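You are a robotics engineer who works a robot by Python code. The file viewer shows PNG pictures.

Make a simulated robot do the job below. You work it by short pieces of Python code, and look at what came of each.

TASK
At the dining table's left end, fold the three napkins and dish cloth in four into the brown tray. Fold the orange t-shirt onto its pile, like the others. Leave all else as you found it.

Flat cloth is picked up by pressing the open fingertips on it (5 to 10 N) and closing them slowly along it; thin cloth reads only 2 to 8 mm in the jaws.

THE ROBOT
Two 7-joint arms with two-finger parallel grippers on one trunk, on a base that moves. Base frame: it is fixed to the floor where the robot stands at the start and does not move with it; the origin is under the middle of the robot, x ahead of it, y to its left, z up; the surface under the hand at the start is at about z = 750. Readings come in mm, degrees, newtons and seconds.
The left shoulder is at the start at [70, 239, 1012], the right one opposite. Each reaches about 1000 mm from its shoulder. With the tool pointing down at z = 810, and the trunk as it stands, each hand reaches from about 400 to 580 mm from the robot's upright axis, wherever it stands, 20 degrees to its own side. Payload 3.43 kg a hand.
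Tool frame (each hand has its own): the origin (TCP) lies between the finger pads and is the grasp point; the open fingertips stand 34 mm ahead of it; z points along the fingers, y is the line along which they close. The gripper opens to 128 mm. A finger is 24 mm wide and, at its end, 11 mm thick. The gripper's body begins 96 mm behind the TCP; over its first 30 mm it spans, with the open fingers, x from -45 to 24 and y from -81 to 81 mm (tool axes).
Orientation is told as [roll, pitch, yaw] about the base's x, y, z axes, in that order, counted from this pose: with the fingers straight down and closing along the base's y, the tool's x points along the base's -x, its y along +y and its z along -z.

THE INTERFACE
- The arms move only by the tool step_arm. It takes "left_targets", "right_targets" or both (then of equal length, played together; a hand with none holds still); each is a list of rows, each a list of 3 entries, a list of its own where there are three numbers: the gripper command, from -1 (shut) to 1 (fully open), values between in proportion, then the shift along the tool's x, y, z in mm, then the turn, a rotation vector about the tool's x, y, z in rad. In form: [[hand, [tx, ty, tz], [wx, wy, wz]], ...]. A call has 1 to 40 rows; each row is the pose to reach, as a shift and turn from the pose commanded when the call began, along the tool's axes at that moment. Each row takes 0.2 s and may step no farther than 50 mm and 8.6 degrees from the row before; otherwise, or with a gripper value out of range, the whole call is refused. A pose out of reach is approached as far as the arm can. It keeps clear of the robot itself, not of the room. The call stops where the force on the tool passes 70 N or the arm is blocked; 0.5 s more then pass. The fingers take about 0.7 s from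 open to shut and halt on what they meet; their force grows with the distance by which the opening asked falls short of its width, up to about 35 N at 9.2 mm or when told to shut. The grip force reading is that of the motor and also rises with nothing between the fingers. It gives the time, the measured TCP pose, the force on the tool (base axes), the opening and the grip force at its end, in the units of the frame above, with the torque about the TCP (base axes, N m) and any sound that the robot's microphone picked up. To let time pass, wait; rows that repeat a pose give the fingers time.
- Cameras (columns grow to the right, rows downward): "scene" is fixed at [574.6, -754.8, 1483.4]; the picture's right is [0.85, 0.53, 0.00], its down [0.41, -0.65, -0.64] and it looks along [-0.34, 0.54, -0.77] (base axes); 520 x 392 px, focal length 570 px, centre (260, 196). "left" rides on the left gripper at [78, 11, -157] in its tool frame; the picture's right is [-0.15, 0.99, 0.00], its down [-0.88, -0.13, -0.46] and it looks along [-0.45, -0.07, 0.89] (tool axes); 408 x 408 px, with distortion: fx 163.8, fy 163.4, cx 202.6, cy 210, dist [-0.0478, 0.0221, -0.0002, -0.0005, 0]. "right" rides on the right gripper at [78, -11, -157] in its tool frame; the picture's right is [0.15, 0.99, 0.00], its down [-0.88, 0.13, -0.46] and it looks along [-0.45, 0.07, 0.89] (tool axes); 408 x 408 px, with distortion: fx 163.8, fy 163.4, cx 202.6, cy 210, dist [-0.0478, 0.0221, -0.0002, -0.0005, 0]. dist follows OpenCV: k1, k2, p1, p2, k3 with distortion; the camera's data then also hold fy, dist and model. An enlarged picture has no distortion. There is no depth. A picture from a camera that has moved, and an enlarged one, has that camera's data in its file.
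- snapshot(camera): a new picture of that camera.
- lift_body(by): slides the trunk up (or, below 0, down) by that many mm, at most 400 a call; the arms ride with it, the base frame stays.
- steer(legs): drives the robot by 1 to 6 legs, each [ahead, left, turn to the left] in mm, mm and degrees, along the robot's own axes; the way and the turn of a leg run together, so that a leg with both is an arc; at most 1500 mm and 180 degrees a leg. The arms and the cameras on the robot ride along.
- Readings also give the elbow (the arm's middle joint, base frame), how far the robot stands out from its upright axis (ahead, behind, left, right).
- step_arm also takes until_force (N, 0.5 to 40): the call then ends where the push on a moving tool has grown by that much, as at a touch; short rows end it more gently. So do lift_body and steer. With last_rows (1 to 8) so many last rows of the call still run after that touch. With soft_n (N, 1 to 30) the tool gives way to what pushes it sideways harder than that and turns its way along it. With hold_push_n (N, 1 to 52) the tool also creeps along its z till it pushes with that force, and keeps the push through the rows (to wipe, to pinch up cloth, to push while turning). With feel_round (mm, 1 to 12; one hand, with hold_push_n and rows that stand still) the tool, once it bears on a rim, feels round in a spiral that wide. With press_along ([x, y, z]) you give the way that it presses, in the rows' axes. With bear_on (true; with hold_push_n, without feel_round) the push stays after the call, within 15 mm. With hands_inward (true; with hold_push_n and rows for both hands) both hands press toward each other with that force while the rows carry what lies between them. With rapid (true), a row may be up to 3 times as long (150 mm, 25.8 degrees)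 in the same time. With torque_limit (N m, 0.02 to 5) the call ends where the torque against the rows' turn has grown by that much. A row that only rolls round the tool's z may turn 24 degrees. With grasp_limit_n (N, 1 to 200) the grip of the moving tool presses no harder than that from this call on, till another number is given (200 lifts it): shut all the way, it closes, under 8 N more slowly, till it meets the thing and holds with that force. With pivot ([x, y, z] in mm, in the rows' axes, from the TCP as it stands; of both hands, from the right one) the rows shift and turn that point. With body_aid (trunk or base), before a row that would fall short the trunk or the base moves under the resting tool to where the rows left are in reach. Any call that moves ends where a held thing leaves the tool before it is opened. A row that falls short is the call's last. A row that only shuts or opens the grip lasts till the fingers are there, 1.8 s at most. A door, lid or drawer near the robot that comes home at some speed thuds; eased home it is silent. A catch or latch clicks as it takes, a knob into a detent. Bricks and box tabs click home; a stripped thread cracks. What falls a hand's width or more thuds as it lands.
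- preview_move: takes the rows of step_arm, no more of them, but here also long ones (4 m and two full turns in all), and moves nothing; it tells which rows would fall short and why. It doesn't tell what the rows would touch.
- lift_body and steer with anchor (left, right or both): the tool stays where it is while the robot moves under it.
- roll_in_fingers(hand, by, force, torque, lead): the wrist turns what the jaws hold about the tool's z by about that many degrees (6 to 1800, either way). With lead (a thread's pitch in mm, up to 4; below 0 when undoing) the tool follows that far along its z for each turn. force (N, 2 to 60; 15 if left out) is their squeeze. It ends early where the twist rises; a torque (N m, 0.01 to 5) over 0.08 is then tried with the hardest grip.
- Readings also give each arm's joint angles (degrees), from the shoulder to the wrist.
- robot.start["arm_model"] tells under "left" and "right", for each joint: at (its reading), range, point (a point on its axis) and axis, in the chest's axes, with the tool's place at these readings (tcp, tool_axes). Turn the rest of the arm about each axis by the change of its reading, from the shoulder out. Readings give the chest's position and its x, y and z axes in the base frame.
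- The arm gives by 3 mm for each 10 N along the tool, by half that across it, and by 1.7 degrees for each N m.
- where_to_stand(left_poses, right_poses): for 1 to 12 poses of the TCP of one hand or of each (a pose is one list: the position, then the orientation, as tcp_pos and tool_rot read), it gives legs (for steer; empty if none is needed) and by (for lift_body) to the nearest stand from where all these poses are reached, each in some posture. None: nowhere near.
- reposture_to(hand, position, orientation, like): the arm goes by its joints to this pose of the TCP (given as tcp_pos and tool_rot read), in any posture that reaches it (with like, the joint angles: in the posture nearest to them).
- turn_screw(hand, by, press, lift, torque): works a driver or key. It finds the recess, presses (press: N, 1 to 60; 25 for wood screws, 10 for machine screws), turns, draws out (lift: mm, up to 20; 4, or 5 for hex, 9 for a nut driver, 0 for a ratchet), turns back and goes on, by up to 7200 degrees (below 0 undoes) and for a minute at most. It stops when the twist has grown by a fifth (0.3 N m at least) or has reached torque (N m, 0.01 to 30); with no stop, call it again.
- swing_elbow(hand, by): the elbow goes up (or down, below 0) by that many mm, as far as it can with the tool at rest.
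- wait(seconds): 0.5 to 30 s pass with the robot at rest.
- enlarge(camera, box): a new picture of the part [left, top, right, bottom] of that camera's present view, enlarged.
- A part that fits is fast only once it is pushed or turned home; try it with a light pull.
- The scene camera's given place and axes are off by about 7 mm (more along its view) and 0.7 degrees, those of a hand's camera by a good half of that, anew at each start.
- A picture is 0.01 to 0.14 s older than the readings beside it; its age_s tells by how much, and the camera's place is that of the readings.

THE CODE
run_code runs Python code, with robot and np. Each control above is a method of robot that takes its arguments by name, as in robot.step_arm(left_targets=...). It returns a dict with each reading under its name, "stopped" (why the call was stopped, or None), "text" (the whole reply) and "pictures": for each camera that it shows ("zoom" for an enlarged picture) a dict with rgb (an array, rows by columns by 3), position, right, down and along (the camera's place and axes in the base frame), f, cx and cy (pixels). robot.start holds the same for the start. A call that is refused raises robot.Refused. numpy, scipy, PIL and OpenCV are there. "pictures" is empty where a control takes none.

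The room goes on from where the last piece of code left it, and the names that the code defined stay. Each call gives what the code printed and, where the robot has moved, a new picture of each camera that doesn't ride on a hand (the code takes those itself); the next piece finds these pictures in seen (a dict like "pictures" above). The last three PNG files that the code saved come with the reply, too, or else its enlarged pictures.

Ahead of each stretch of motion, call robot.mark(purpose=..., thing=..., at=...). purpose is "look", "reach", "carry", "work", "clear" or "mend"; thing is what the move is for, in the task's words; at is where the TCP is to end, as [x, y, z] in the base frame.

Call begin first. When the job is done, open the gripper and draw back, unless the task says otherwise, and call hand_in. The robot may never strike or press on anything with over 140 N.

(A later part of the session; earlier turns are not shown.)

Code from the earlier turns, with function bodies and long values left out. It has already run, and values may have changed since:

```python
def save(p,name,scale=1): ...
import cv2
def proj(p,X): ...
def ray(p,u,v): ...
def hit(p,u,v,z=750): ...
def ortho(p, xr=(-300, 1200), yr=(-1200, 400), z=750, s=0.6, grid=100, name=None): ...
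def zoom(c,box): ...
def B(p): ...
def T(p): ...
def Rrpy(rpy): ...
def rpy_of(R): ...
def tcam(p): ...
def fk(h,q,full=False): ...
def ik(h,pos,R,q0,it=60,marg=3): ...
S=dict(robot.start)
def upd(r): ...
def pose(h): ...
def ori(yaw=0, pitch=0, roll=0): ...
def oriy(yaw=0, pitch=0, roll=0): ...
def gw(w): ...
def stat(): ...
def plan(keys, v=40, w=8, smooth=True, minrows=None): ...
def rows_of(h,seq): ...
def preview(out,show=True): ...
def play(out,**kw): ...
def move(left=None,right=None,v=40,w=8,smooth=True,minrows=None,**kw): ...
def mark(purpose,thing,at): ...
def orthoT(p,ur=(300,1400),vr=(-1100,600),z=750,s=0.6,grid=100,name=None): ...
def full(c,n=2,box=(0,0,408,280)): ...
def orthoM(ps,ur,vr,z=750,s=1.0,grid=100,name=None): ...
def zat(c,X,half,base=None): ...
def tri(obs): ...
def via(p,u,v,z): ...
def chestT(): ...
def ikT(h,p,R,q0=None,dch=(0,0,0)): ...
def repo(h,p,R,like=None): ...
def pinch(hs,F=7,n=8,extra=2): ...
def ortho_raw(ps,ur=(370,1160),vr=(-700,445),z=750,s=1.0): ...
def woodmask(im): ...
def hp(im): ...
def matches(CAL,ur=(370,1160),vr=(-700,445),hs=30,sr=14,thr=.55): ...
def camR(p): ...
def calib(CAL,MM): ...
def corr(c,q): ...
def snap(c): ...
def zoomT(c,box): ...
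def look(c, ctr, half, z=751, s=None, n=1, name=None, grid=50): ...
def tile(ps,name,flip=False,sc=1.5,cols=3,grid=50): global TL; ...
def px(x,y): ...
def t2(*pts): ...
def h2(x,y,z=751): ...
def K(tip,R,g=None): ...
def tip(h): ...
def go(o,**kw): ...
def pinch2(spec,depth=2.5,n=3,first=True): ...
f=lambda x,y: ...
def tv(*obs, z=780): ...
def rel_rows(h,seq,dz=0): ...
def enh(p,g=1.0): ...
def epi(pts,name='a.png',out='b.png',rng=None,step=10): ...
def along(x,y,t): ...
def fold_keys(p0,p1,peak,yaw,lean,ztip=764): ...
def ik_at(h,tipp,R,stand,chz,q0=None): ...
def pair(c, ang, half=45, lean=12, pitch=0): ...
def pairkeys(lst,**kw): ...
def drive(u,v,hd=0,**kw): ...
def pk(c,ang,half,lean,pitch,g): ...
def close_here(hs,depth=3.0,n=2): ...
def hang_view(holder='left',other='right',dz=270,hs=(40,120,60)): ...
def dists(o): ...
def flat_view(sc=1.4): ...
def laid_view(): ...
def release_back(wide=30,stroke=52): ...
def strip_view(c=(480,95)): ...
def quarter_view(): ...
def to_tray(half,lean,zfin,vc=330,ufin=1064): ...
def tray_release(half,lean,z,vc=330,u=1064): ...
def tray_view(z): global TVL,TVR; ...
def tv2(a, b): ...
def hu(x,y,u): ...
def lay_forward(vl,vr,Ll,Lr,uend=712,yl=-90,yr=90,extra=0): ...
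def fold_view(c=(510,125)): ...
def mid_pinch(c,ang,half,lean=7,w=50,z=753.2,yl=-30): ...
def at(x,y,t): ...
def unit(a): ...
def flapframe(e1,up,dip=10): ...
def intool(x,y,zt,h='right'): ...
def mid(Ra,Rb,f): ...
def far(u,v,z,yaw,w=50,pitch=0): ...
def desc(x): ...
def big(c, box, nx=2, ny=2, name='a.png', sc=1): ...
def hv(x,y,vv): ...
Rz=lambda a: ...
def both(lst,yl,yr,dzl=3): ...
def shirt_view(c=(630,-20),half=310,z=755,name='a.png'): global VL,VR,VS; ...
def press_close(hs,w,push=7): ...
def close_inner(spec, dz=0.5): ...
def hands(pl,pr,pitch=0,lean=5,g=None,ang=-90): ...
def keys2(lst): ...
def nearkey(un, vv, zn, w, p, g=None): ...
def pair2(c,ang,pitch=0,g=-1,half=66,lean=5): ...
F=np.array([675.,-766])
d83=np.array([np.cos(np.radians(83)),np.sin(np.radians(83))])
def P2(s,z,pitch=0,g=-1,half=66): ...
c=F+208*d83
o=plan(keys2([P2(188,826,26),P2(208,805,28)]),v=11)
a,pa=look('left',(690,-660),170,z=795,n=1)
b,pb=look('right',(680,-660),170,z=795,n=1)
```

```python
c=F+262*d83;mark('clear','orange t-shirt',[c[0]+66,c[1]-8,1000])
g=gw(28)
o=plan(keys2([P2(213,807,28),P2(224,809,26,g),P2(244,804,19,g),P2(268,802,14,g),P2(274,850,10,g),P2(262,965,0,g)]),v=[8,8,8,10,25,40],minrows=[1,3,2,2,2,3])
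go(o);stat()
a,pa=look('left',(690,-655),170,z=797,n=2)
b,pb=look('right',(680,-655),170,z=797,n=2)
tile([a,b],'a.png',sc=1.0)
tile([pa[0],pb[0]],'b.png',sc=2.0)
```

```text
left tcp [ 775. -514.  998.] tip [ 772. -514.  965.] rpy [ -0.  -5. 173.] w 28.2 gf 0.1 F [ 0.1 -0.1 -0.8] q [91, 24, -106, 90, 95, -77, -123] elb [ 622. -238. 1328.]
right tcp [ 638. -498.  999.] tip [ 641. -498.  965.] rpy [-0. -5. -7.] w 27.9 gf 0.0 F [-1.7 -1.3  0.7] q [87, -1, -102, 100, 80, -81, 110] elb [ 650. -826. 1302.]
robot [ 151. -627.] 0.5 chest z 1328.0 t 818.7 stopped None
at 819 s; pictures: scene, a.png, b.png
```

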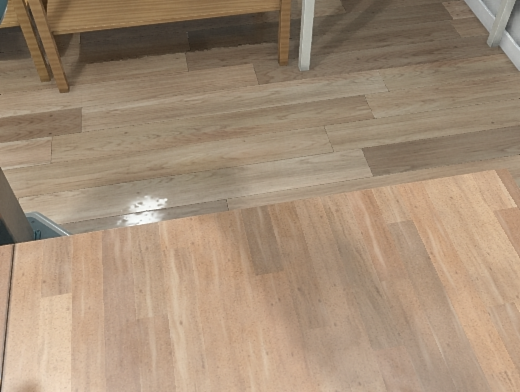

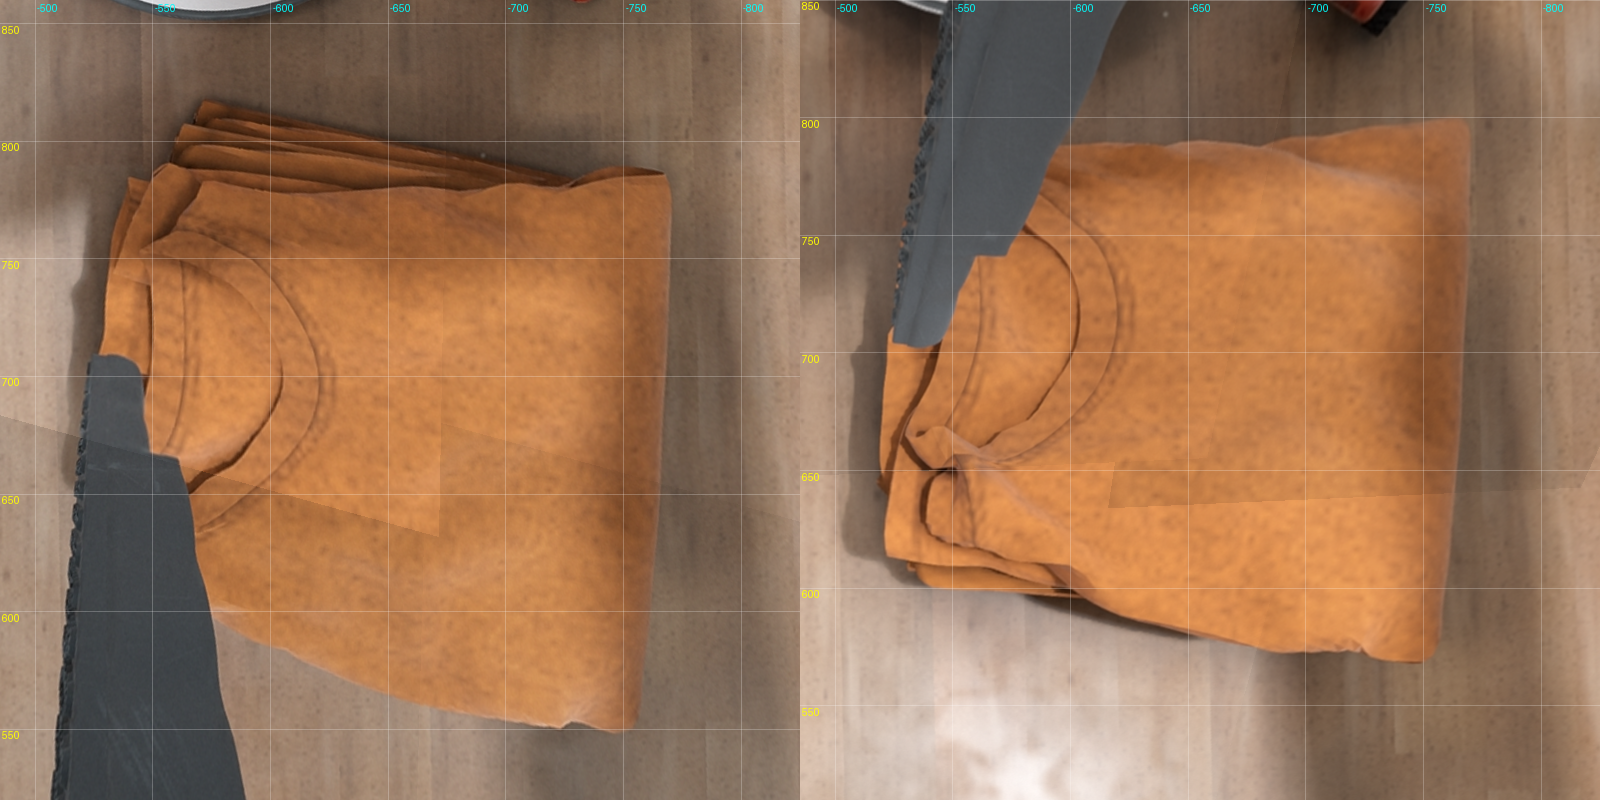

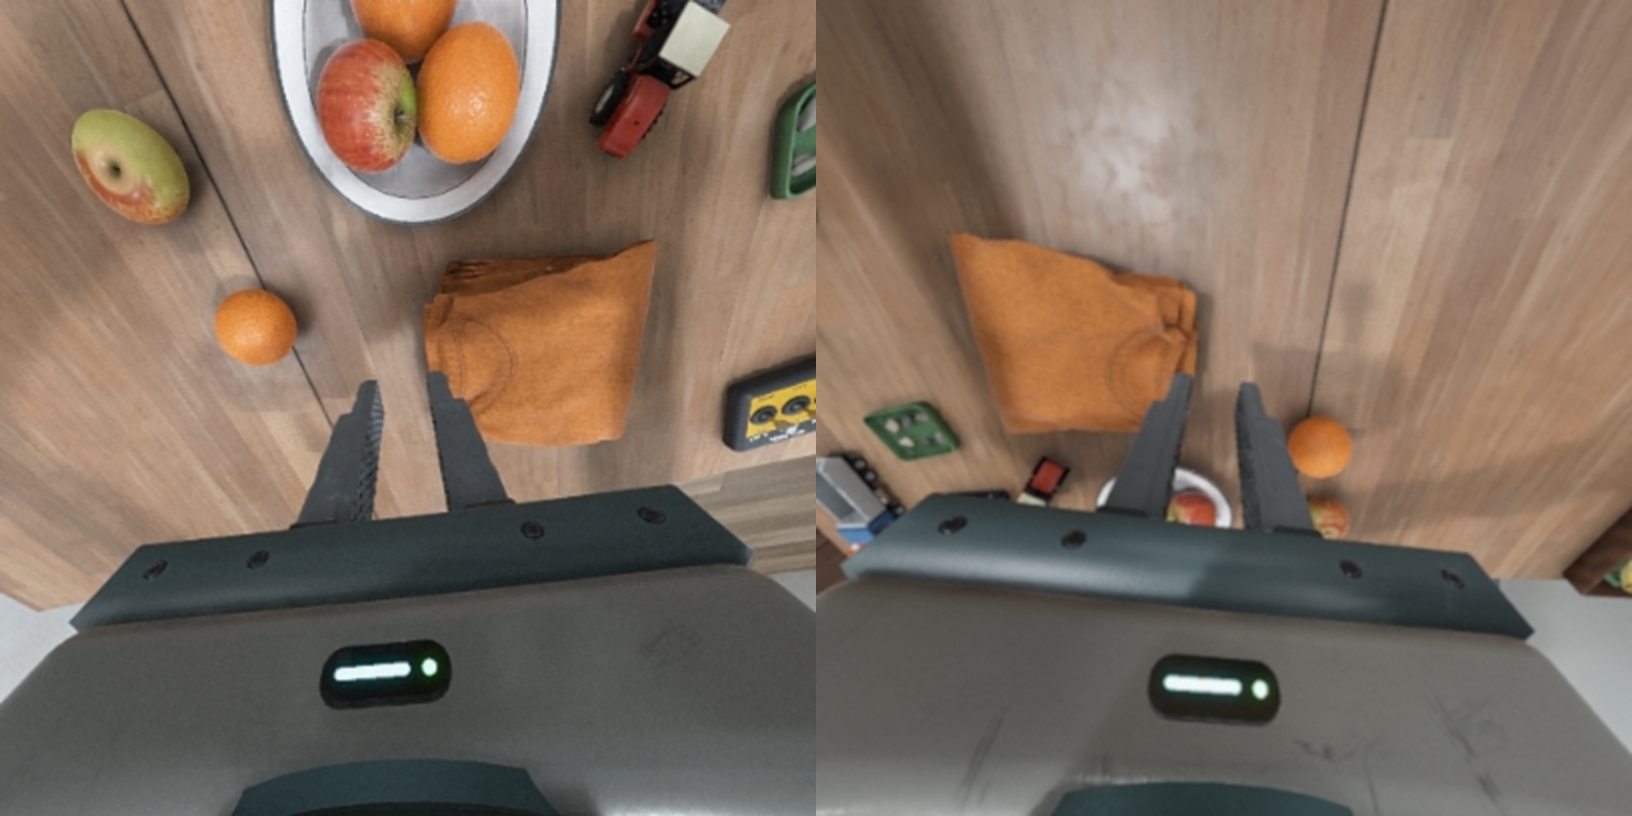

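```python
z1=zat('right',[640,-560,805],65);z2=zat('left',[770,-570,800],65)
tile([z1,z2],'a.png',sc=2.0)
z3=zat('right',[690,-650,805],170);z4=zat('left',[690,-650,805],170)
tile([z3,z4],'b.png',sc=2.2)
```

```text
at 819 s; pictures: a.png, b.png
```

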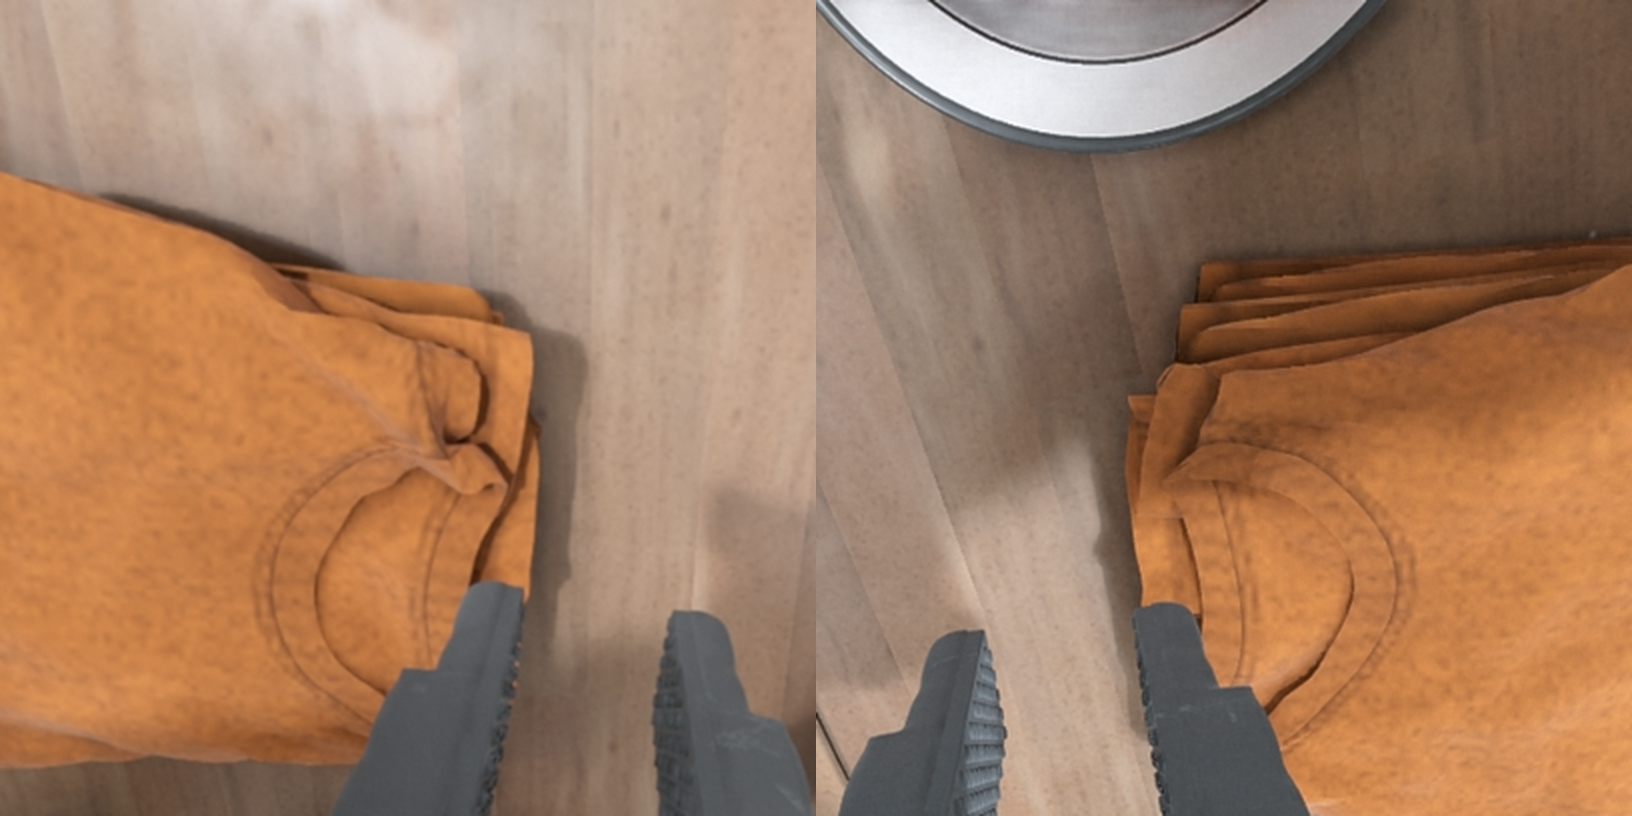

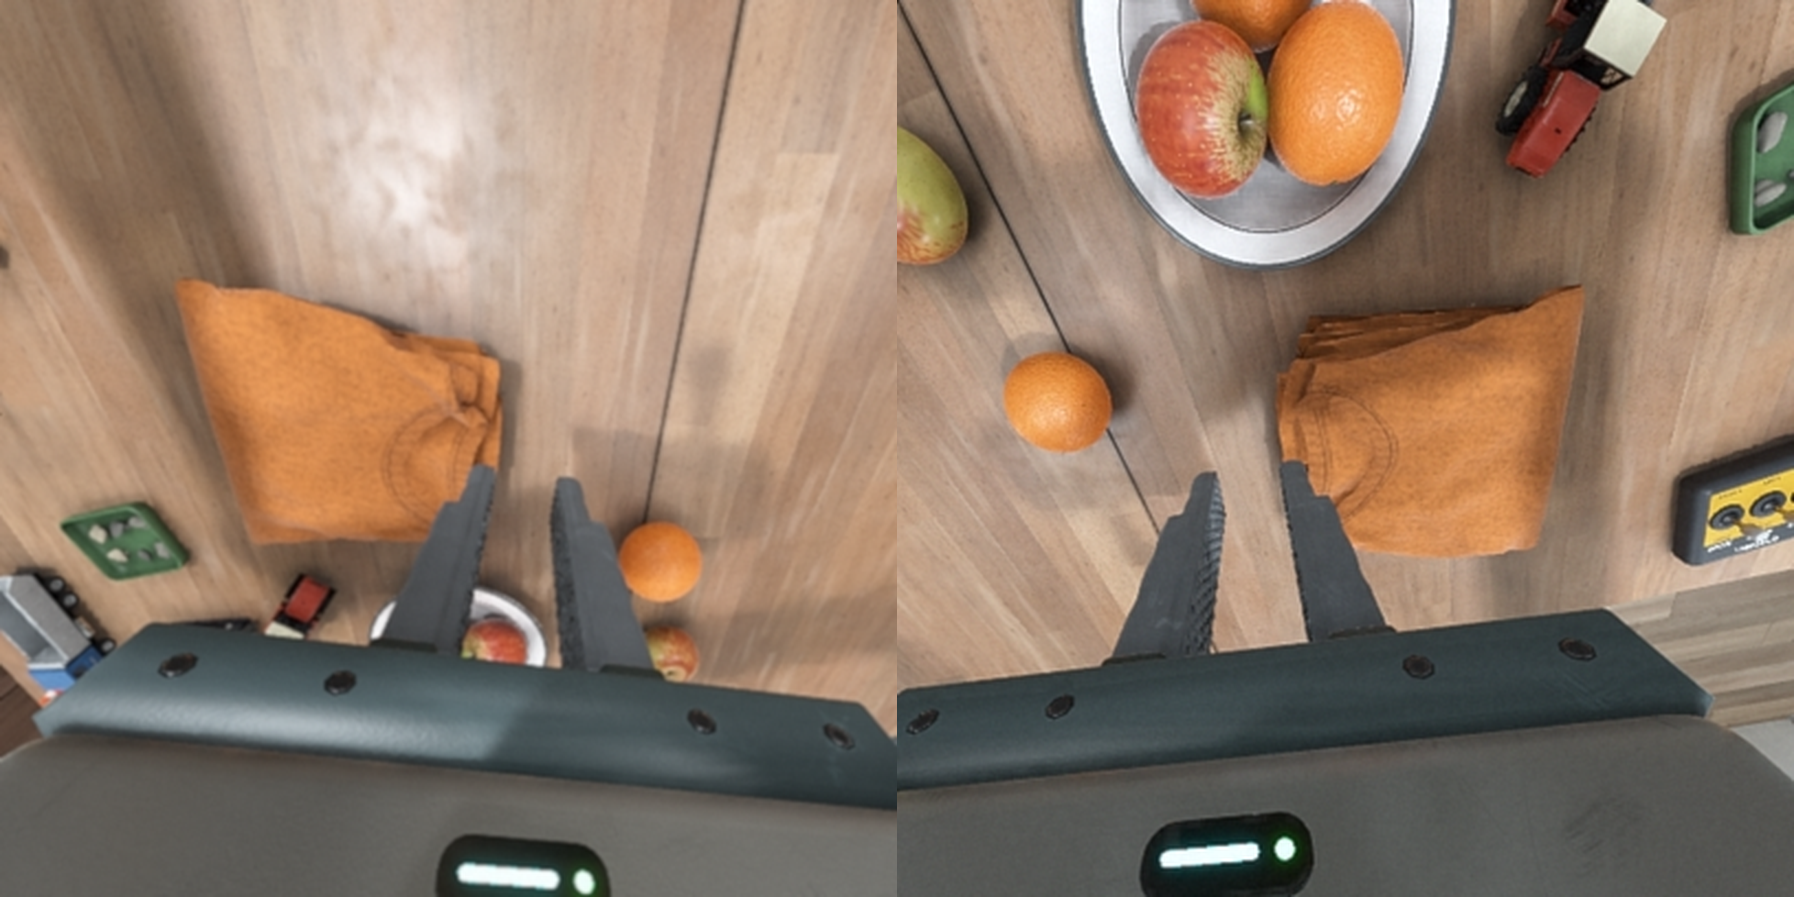

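```python
print('near fold',t2((181,283),(1535,547)))
print('far fold',t2((255,542),(1581,287)))
print('collar front',t2((382,468),(1398,452)))
print('near notch',t2((226,289),(1500,551)))
from scipy.ndimage import gaussian_filter,uniform_filter
ur=(550,810);vr=(-790,-510);zs=np.arange(780,850,2.)
sc=[]
for z in zs:
    A=np.array(orthoM(pa,ur,vr,z,1.5,0)).astype(float)[...,0];Bm=np.array(orthoM(pb,ur,vr,z,1.5,0)).astype(float)[...,0]
    A=gaussian_filter(A,1.2)-gaussian_filter(A,5);Bm=gaussian_filter(Bm,1.2)-gaussian_filter(Bm,5)
    A=np.clip(A,-4,4);Bm=np.clip(Bm,-4,4)
    f=lambda x:gaussian_filter(x,16)
    sc.append(f(A*Bm)/np.sqrt(f(A*A)*f(Bm*Bm)+1e-6))
sc=np.array(sc);Z=zs[sc.argmax(0)];Q=sc.max(0)
print('     ',[v for v in range(-540,-780,-25)])
for u in range(780,570,-20):
    print(u,['%d(%.1f)'%(Z[int((ur[1]-u)*1.5),int((vr[1]-v)*1.5)],Q[int((ur[1]-u)*1.5),int((vr[1]-v)*1.5)]) for v in range(-540,-780,-25)])
```

```text
near fold (array([ 569.3, -738.3,  816.3]), [2.5, 2.5])
far fold (array([ 788.4, -757.9,  808.7]), [0.6, 0.6])
collar front (array([ 701. , -620.8,  815. ]), [1.3, 1.3])
near notch (array([ 571.7, -707.9,  815.3]), [1.2, 1.2])
      [-540, -565, -590, -615, -640, -665, -690, -715, -740, -765]
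780 ['792(0.1)', '780(0.0)', '780(0.1)', '790(0.3)', '808(0.5)', '808(0.4)', '808(0.3)', '792(0.3)', '812(0.4)', '810(0.4)']
760 ['806(0.0)', '810(0.1)', '812(0.3)', '832(0.3)', '842(0.1)', '786(0.2)', '828(0.2)', '782(0.2)', '822(0.2)', '800(0.5)']
740 ['844(0.1)', '796(0.1)', '812(0.3)', '814(0.3)', '814(0.2)', '828(0.2)', '828(0.4)', '828(0.4)', '818(0.3)', '798(0.6)']
720 ['824(0.2)', '780(0.3)', '786(0.2)', '784(0.1)', '836(0.2)', '782(0.2)', '828(0.2)', '828(0.2)', '820(0.3)', '796(0.6)']
700 ['834(0.3)', '840(0.2)', '816(0.3)', '784(0.1)', '780(0.1)', '814(0.2)', '826(0.3)', '844(0.3)', '800(0.3)', '790(0.5)']
680 ['848(0.0)', '826(0.2)', '812(0.4)', '818(0.2)', '818(0.2)', '814(0.2)', '796(0.2)', '806(0.2)', '806(0.3)', '796(0.6)']
660 ['780(-0.0)', '810(0.1)', '814(0.3)', '824(0.1)', '808(0.2)', '806(0.2)', '796(0.2)', '834(0.3)', '806(0.4)', '796(0.5)']
640 ['832(0.1)', '780(0.1)', '844(0.2)', '788(0.1)', '798(0.2)', '806(0.2)', '806(0.1)', '824(0.2)', '806(0.2)', '796(0.3)']
620 ['826(0.1)', '780(0.0)', '820(0.3)', '840(0.1)', '838(0.2)', '842(0.2)', '824(0.1)', '796(0.2)', '848(0.3)', '784(0.4)']
600 ['816(0.2)', '802(0.1)', '820(0.3)', '810(0.4)', '836(0.2)', '842(0.1)', '824(0.3)', '838(0.3)', '844(0.3)', '782(0.3)']
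580 ['806(0.1)', '786(0.2)', '828(0.2)', '810(0.4)', '814(0.4)', '816(0.4)', '816(0.4)', '818(0.3)', '820(0.3)', '804(0.2)']
at 819 s; pictures: none, as the robot has not moved
```

```python
a,pa=look('left',(685,-645),135,z=815,n=3)
b,pb=look('right',(685,-645),135,z=815,n=3)
tile([enh(a) if False else a,b],'a.png',sc=1.0)
ur=(550,810);vr=(-790,-510);zs=np.arange(790,846,1.5);s_=1.5
def bp(im):
    A=np.array(im).astype(float)[...,:2].sum(-1);A=np.log(A+10)
    A=gaussian_filter(A,1.5)-gaussian_filter(A,5);return np.clip(A,-.012,.012)
AA=[bp(orthoM(pa,ur,vr,z,s_,0)) for z in zs];BB=[bp(orthoM(pb,ur,vr,z,s_,0)) for z in zs]
best=None
for sh in range(-7,8):
    sc=[]
    for A,Bm in zip(AA,BB):
        Bm=np.roll(Bm,sh,1);f=lambda x:cv2.GaussianBlur(x,(0,0),14)
        sc.append(f(A*Bm)/np.sqrt(f(A*A)*f(Bm*Bm)+1e-14))
    sc=np.array(sc);q=sc.max(0)[70:320,130:340].mean();print(sh,round(q,3),end='; ')
    if best is None or q>best[0]:best=(q,sh,sc)
sc=best[2];Z=zs[sc.argmax(0)];Q=sc.max(0)
print('\n     ',[v for v in range(-540,-780,-25)])
for u in range(780,570,-20):
    print(u,' '.join('%d(%.1f)'%(Z[int((ur[1]-u)*1.5),int((vr[1]-v)*1.5)],Q[int((ur[1]-u)*1.5),int((vr[1]-v)*1.5)]) for v in range(-540,-780,-25)))
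```

```text
-7 0.189; -6 0.189; -5 0.191; -4 0.195; -3 0.199; -2 0.202; -1 0.204; 0 0.215; 1 0.256; 2 0.342; 3 0.441; 4 0.505; 5 0.505; 6 0.439; 7 0.34; 
      [-540, -565, -590, -615, -640, -665, -690, -715, -740, -765]
780 796(0.1) 845(0.2) 829(0.1) 790(0.2) 808(0.4) 808(0.4) 808(0.4) 794(0.3) 838(0.4) 838(0.5)
760 802(-0.0) 794(0.1) 812(0.4) 817(0.4) 820(0.3) 827(0.4) 827(0.3) 806(0.2) 821(0.6) 838(0.6)
740 824(0.1) 794(0.2) 814(0.3) 818(0.4) 826(0.5) 829(0.8) 829(0.7) 829(0.7) 827(0.7) 838(0.3)
720 811(0.2) 806(0.4) 808(0.3) 817(0.5) 824(0.4) 827(0.5) 829(0.6) 829(0.7) 827(0.7) 805(0.4)
700 811(0.4) 811(0.5) 808(0.6) 815(0.5) 820(0.5) 824(0.5) 827(0.5) 829(0.6) 827(0.5) 841(0.3)
680 797(0.1) 814(0.3) 809(0.6) 812(0.4) 823(0.5) 824(0.7) 824(0.5) 826(0.6) 826(0.7) 838(0.3)
660 796(0.1) 790(0.2) 811(0.4) 820(0.3) 824(0.5) 824(0.6) 824(0.5) 826(0.7) 824(0.7) 802(0.2)
640 838(0.1) 791(0.2) 818(0.5) 823(0.6) 826(0.4) 826(0.5) 826(0.3) 826(0.8) 826(0.5) 796(0.2)
620 838(0.1) 793(0.1) 820(0.3) 821(0.4) 821(0.3) 824(0.3) 826(0.3) 827(0.6) 797(0.3) 796(0.3)
600 790(0.2) 805(0.1) 821(0.3) 817(0.2) 818(0.6) 820(0.5) 826(0.6) 827(0.7) 809(0.2) 790(0.1)
580 790(0.2) 806(0.1) 827(0.3) 794(0.2) 817(0.4) 817(0.4) 817(0.4) 820(0.4) 802(0.2) 811(0.1)
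at 819 s; pictures: a.png
```

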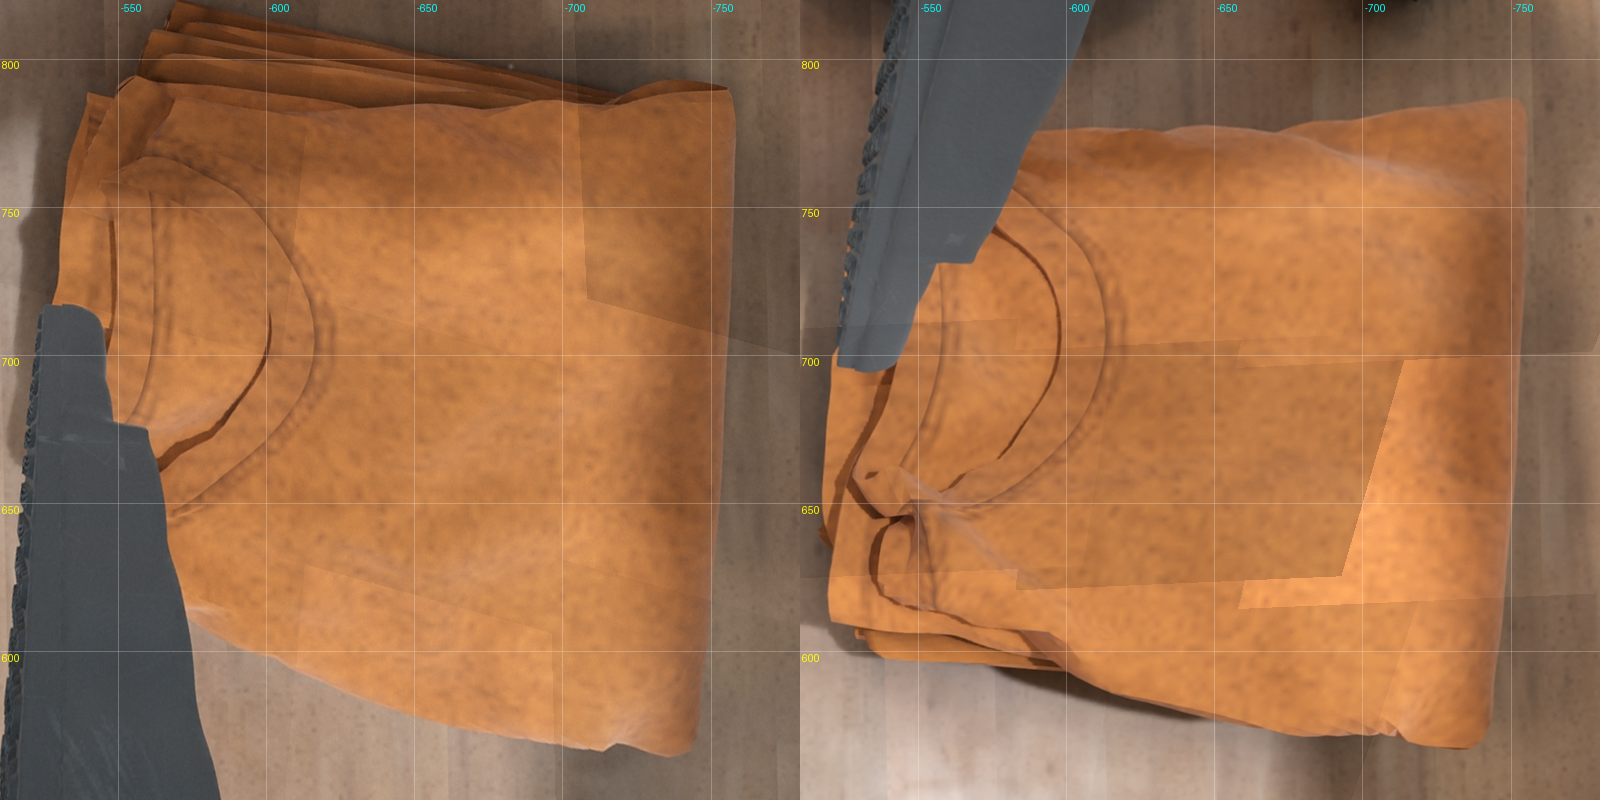

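```python
H=lambda pl,pr,g=-1:hands(np.array(pl,float),np.array(pr,float),0,5,g,-187)
g0=gw(3)
mark('reach','orange t-shirt',[768,-582,833])
F0={h:np.array(S[h+'_force']) for h in('left','right')}
o=plan(keys2([H([768,-580,835],[634,-553,835],g0),H([768,-582,799],[634,-554,799],g0)]),v=[40,12])
go(o);stat();print({h:(np.array(S[h+'_force'])-F0[h]).round(1) for h in F0})
tile([snap('left'),snap('right')],'b.png',sc=2.0)
```

```text
left tcp [ 771. -583.  834.] tip [ 768. -583.  800.] rpy [  0.  -5. 173.] w 3.3 gf 0.0 F [0.1 0.3 1. ] q [77, 12, -111, 74, 88, -67, -123] elb [ 631. -324. 1222.]
right tcp [ 631. -554.  834.] tip [ 634. -554.  800.] rpy [-0. -5. -7.] w 3.3 gf 1.0 F [-2.  -1.1  5. ] q [75, 4, -113, 97, 65, -71, 110] elb [ 634. -862. 1201.]
robot [ 151. -627.] 0.5 chest z 1327.1 t 820.8 stopped None
{'left': array([0.3, 0.2, 1.8]), 'right': array([-0.1,  0.4,  4.3])}
at 821 s; pictures: scene, b.png
```

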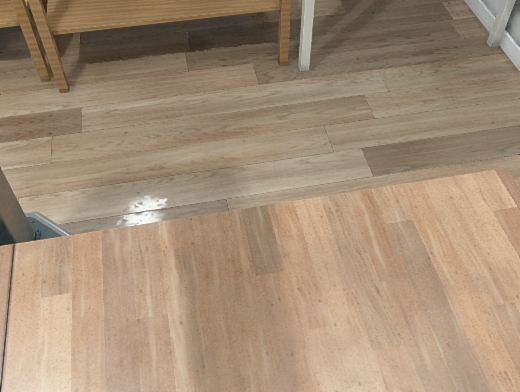

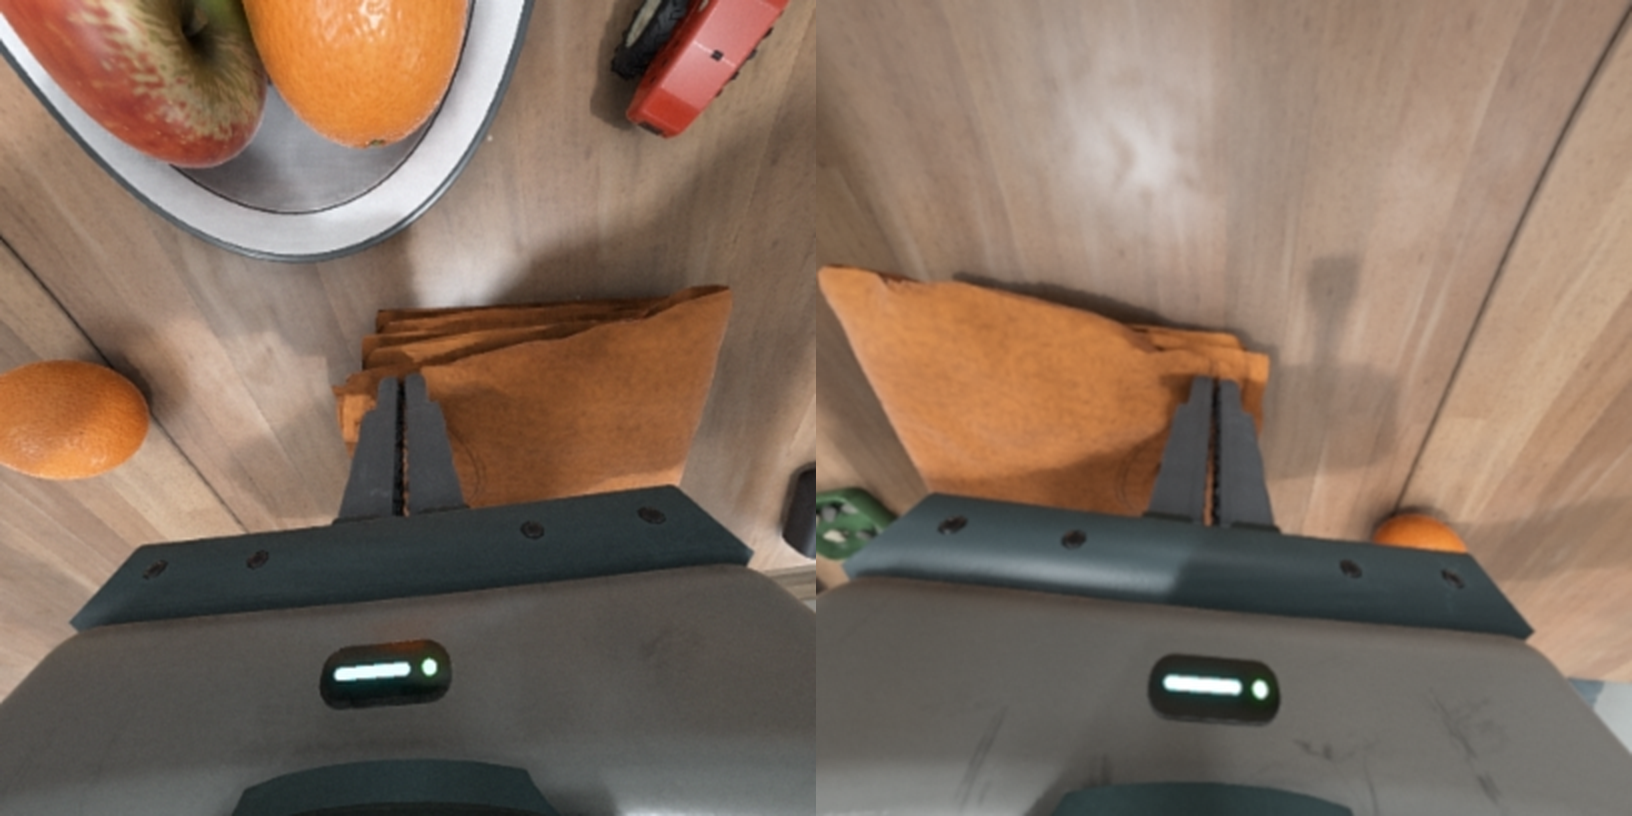

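```python
mark('work','orange t-shirt',[614,-552,835])
o=plan(keys2([H([768,-582,796],[633,-554,801],g0),H([769,-582,796],[616,-552,800],g0),H([769,-582,800],[614,-552,808],g0),
              H([765,-600,850],[615,-575,850],g0),H([748,-706,855],[614,-690,855],gw(45))]),v=[5,5,8,25,35])
go(o);stat()
a,pa=look('left',(685,-645),150,z=812,n=2)
b,pb=look('right',(685,-645),150,z=812,n=2)
tile([a,b],'a.png',sc=1.0)
tile([pa[0],pb[0]],'b.png',sc=2.0)
```

```text
left tcp [ 752. -708.  888.] tip [ 749. -707.  854.] rpy [  0.  -5. 173.] w 44.7 gf 0.0 F [-0.1  0.4 -0.7] q [80, 0, -108, 70, 91, -72, -116] elb [ 640. -419. 1244.]
right tcp [ 611. -690.  887.] tip [ 614. -690.  853.] rpy [ 0. -5. -7.] w 45.6 gf 0.1 F [-1.3 -0.8  0.2] q [81, 23, -115, 119, 63, -72, 111] elb [  624. -1000.  1250.]
robot [ 151. -627.] 0.5 chest z 1327.2 t 824.9 stopped None
at 825 s; pictures: scene, a.png, b.png
```

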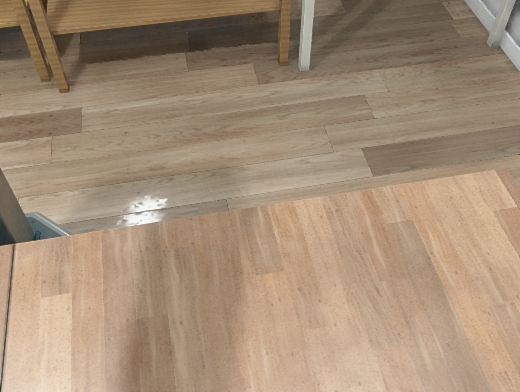

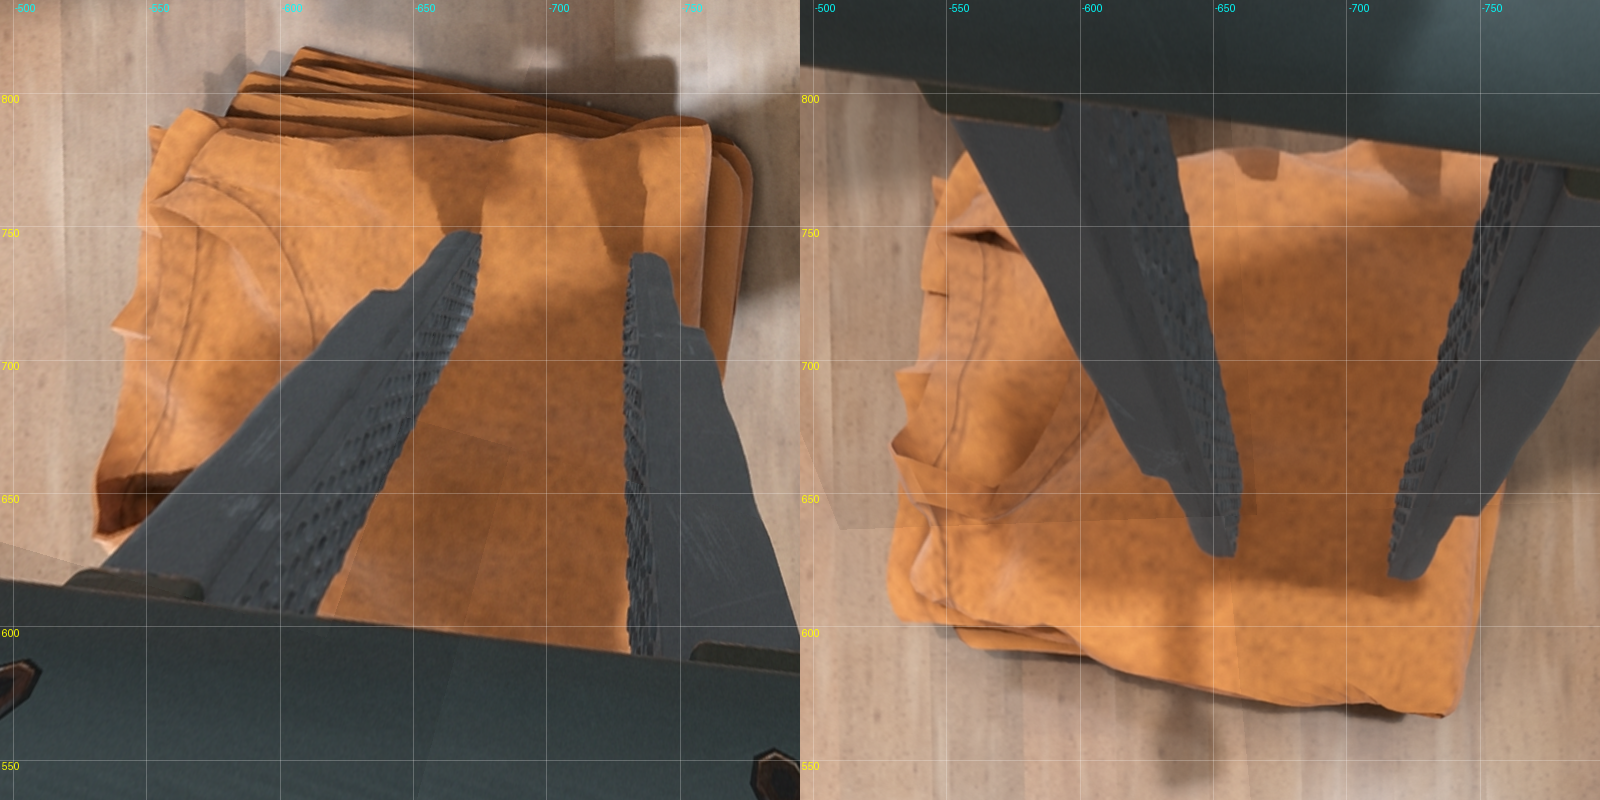

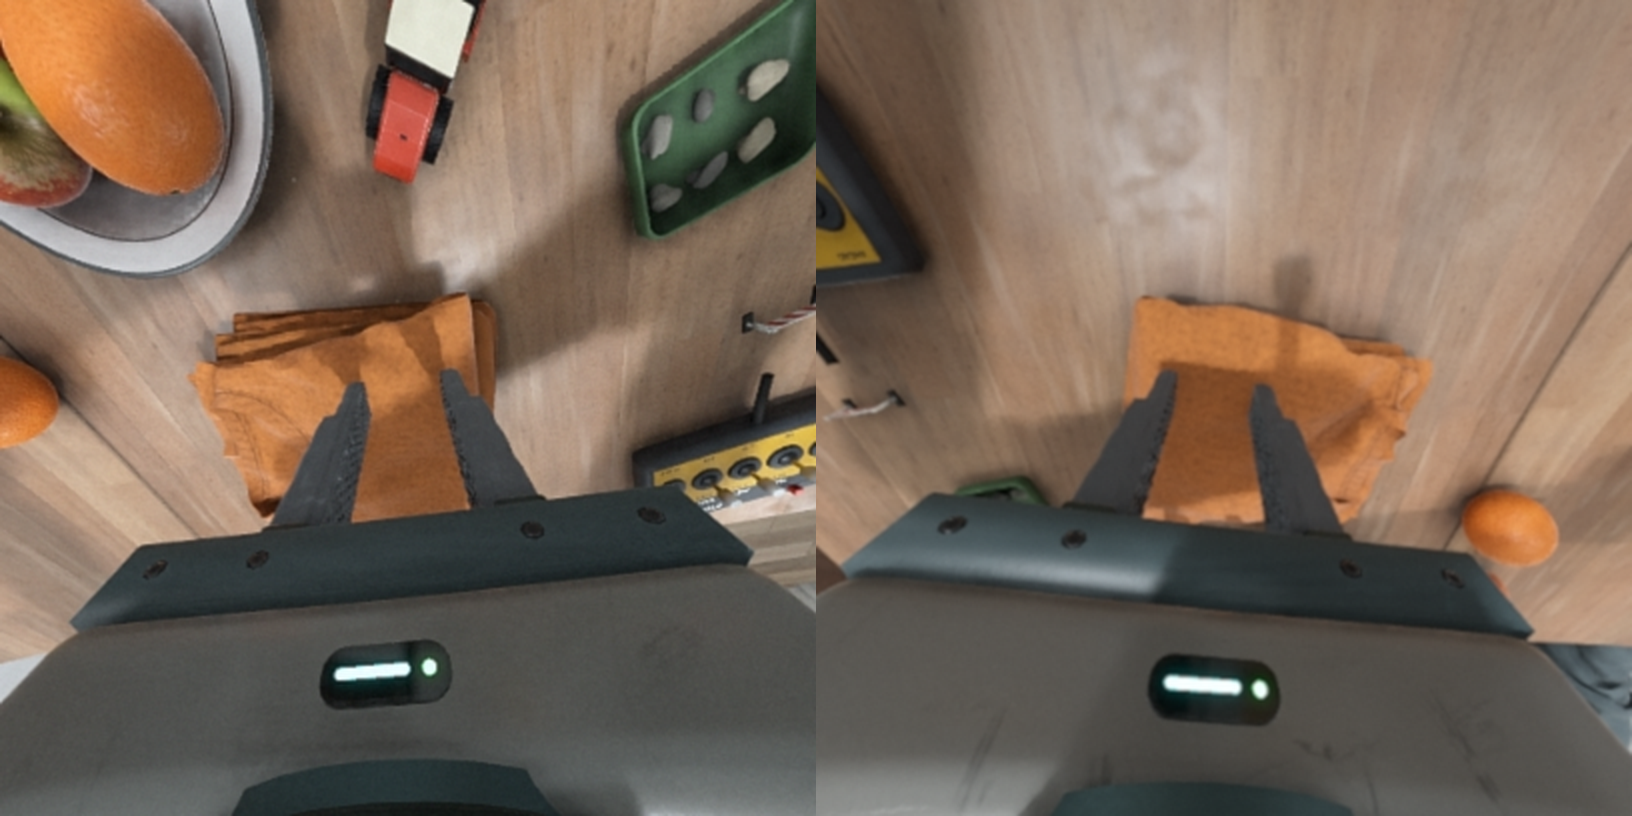

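```python
mark('work','orange t-shirt',[749,-707,833])
F0={h:np.array(S[h+'_force']) for h in('left','right')}
o=plan(keys2([H([748,-707,826],[614,-690,826],gw(45)),H([748,-707,798],[614,-690,798],gw(45))]),v=[15,5])
go(o,until_force=7);stat();print({h:(np.array(S[h+'_force'])-F0[h]).round(1) for h in F0})
tile([snap('left'),snap('right')],'b.png',sc=2.0)
```

```text
STOPPED: stopped in row 8 (right hand): the force on the tool changed by as much as was asked; the commanded pose now lies on the row's line, as far along as the tool got
left tcp [ 750. -707.  836.] tip [ 747. -707.  803.] rpy [  0.  -5. 173.] w 44.7 gf 0.0 F [0.1 0.4 2.2] q [75, -2, -109, 64, 88, -70, -119] elb [ 629. -430. 1207.]
right tcp [ 611. -689.  837.] tip [ 614. -690.  803.] rpy [-0. -5. -7.] w 45.6 gf 0.0 F [-1.1 -1.7  5.1] q [76, 21, -117, 114, 58, -69, 110] elb [ 619. -990. 1217.]
robot [ 151. -627.] 0.5 chest z 1326.9 t 828.0 stopped stopped in row 8 (right hand): the force on the tool changed by as much as was asked; the commanded pose now lies on the row's line, as far along as the tool got
{'left': array([ 0.2, -0.1,  2.9]), 'right': array([-0.5, -0.7,  4.9])}
at 828 s; pictures: scene, b.png
```

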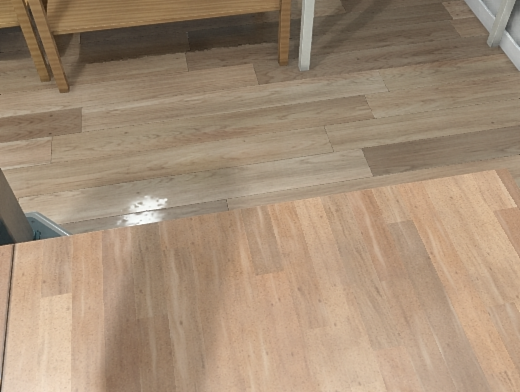

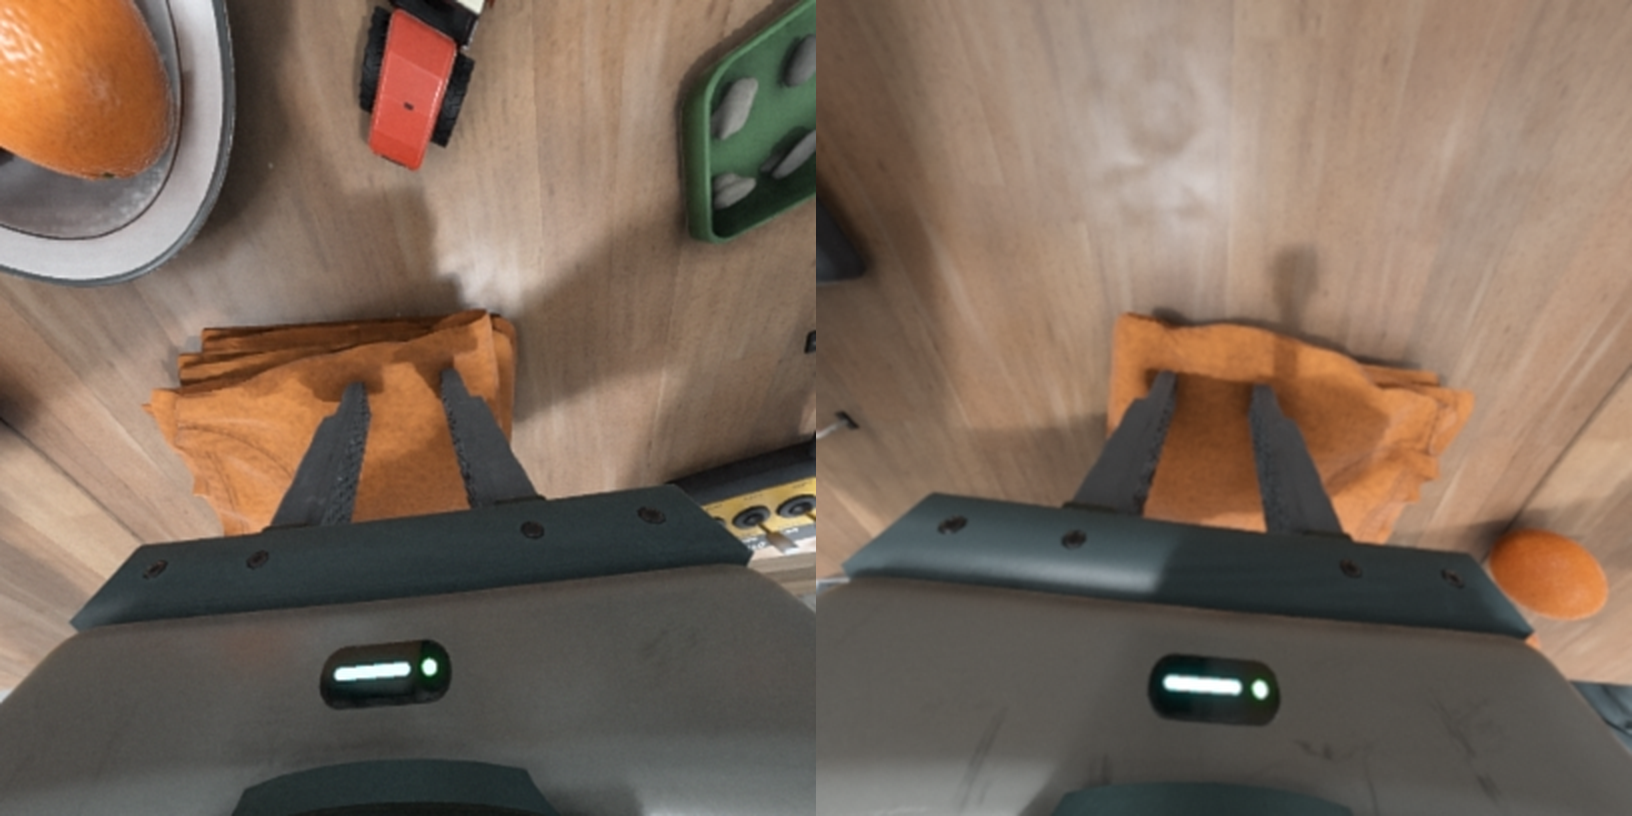

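```python
mark('clear','orange t-shirt',[745,-660,1035])
o=plan(keys2([H([748,-707,845],[614,-690,845],gw(45)),H([742,-660,1000],[590,-642,1000],1)]),v=[15,35])
go(o);stat()
a,pa=look('left',(685,-648),145,z=812,n=3)
b,pb=look('right',(685,-648),145,z=812,n=3)
tile([a,b],'a.png',sc=1.0)
tile([pa[0],pb[0]],'b.png',sc=2.0)
def hmap(pa,pb):
    AA=[bp(orthoM(pa,ur,vr,z,s_,0)) for z in zs];BB=[bp(orthoM(pb,ur,vr,z,s_,0)) for z in zs];best=None
    for sh in range(-7,8):
        sc=[]
        for A,Bm in zip(AA,BB):
            Bm=np.roll(Bm,sh,1);f=lambda x:cv2.GaussianBlur(x,(0,0),14)
            sc.append(f(A*Bm)/np.sqrt(f(A*A)*f(Bm*Bm)+1e-14))
        sc=np.array(sc);q=sc.max(0)[70:320,130:340].mean()
        if best is None or q>best[0]:best=(q,sh,sc)
    sc=best[2];Z=zs[sc.argmax(0)];Q=sc.max(0);print(best[:2],[v for v in range(-540,-780,-25)])
    for u in range(780,570,-20):
        print(u,' '.join('%d(%.1f)'%(Z[int((ur[1]-u)*1.5),int((vr[1]-v)*1.5)],Q[int((ur[1]-u)*1.5),int((vr[1]-v)*1.5)]) for v in range(-540,-780,-25)))
hmap(pa,pb)
```

```text
left tcp [ 745. -659. 1034.] tip [ 742. -659. 1000.] rpy [  0.  -5. 173.] w 128.1 gf 0.0 F [-0.2  0.5 -0.5] q [92, 9, -102, 86, 97, -80, -112] elb [ 647. -348. 1335.]
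right tcp [ 586. -641. 1033.] tip [ 589. -641.  999.] rpy [-0. -5. -7.] w 128.1 gf 0.0 F [-1.  -1.1  0.7] q [93, 17, -104, 126, 80, -81, 118] elb [ 643. -956. 1344.]
robot [ 151. -627.] 0.5 chest z 1326.7 t 830.4 stopped None
(np.float64(0.6004008214709913), 5) [-540, -565, -590, -615, -640, -665, -690, -715, -740, -765]
780 799(0.4) 802(0.4) 806(0.5) 836(0.3) 820(0.3) 793(0.2) 806(0.4) 811(0.4) 806(0.3) 806(0.3)
760 800(0.6) 811(0.4) 811(0.7) 812(0.4) 818(0.4) 820(0.3) 820(0.2) 812(0.2) 812(0.6) 836(0.4)
740 796(0.6) 805(0.4) 811(0.5) 812(0.5) 820(0.6) 821(0.8) 821(0.6) 818(0.4) 817(0.5) 845(0.1)
720 796(0.5) 806(0.7) 809(0.4) 814(0.7) 820(0.5) 821(0.8) 821(0.6) 821(0.6) 818(0.6) 812(-0.1)
700 797(0.4) 809(0.6) 808(0.7) 814(0.6) 820(0.6) 821(0.7) 821(0.5) 823(0.6) 820(0.4) 790(-0.2)
680 808(0.5) 811(0.7) 809(0.6) 812(0.5) 821(0.6) 821(0.6) 820(0.8) 821(0.8) 820(0.6) 845(-0.2)
660 820(0.2) 808(0.3) 811(0.5) 818(0.4) 823(0.7) 821(0.8) 820(0.7) 821(0.9) 820(0.7) 817(-0.1)
640 802(0.3) 817(0.3) 817(0.4) 821(0.6) 823(0.7) 821(0.7) 821(0.8) 820(0.7) 820(0.6) 844(-0.1)
620 800(0.3) 815(0.6) 820(0.6) 820(0.7) 814(0.4) 815(0.6) 818(0.6) 818(0.5) 820(0.4) 790(0.0)
600 845(0.1) 815(0.3) 818(0.4) 811(0.4) 815(0.5) 812(0.6) 818(0.6) 818(0.7) 818(0.3) 845(0.1)
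580 821(0.1) 790(0.2) 818(0.1) 809(0.4) 811(0.4) 811(0.5) 809(0.4) 809(0.4) 815(0.2) 824(0.2)
at 830 s; pictures: scene, a.png, b.png
```

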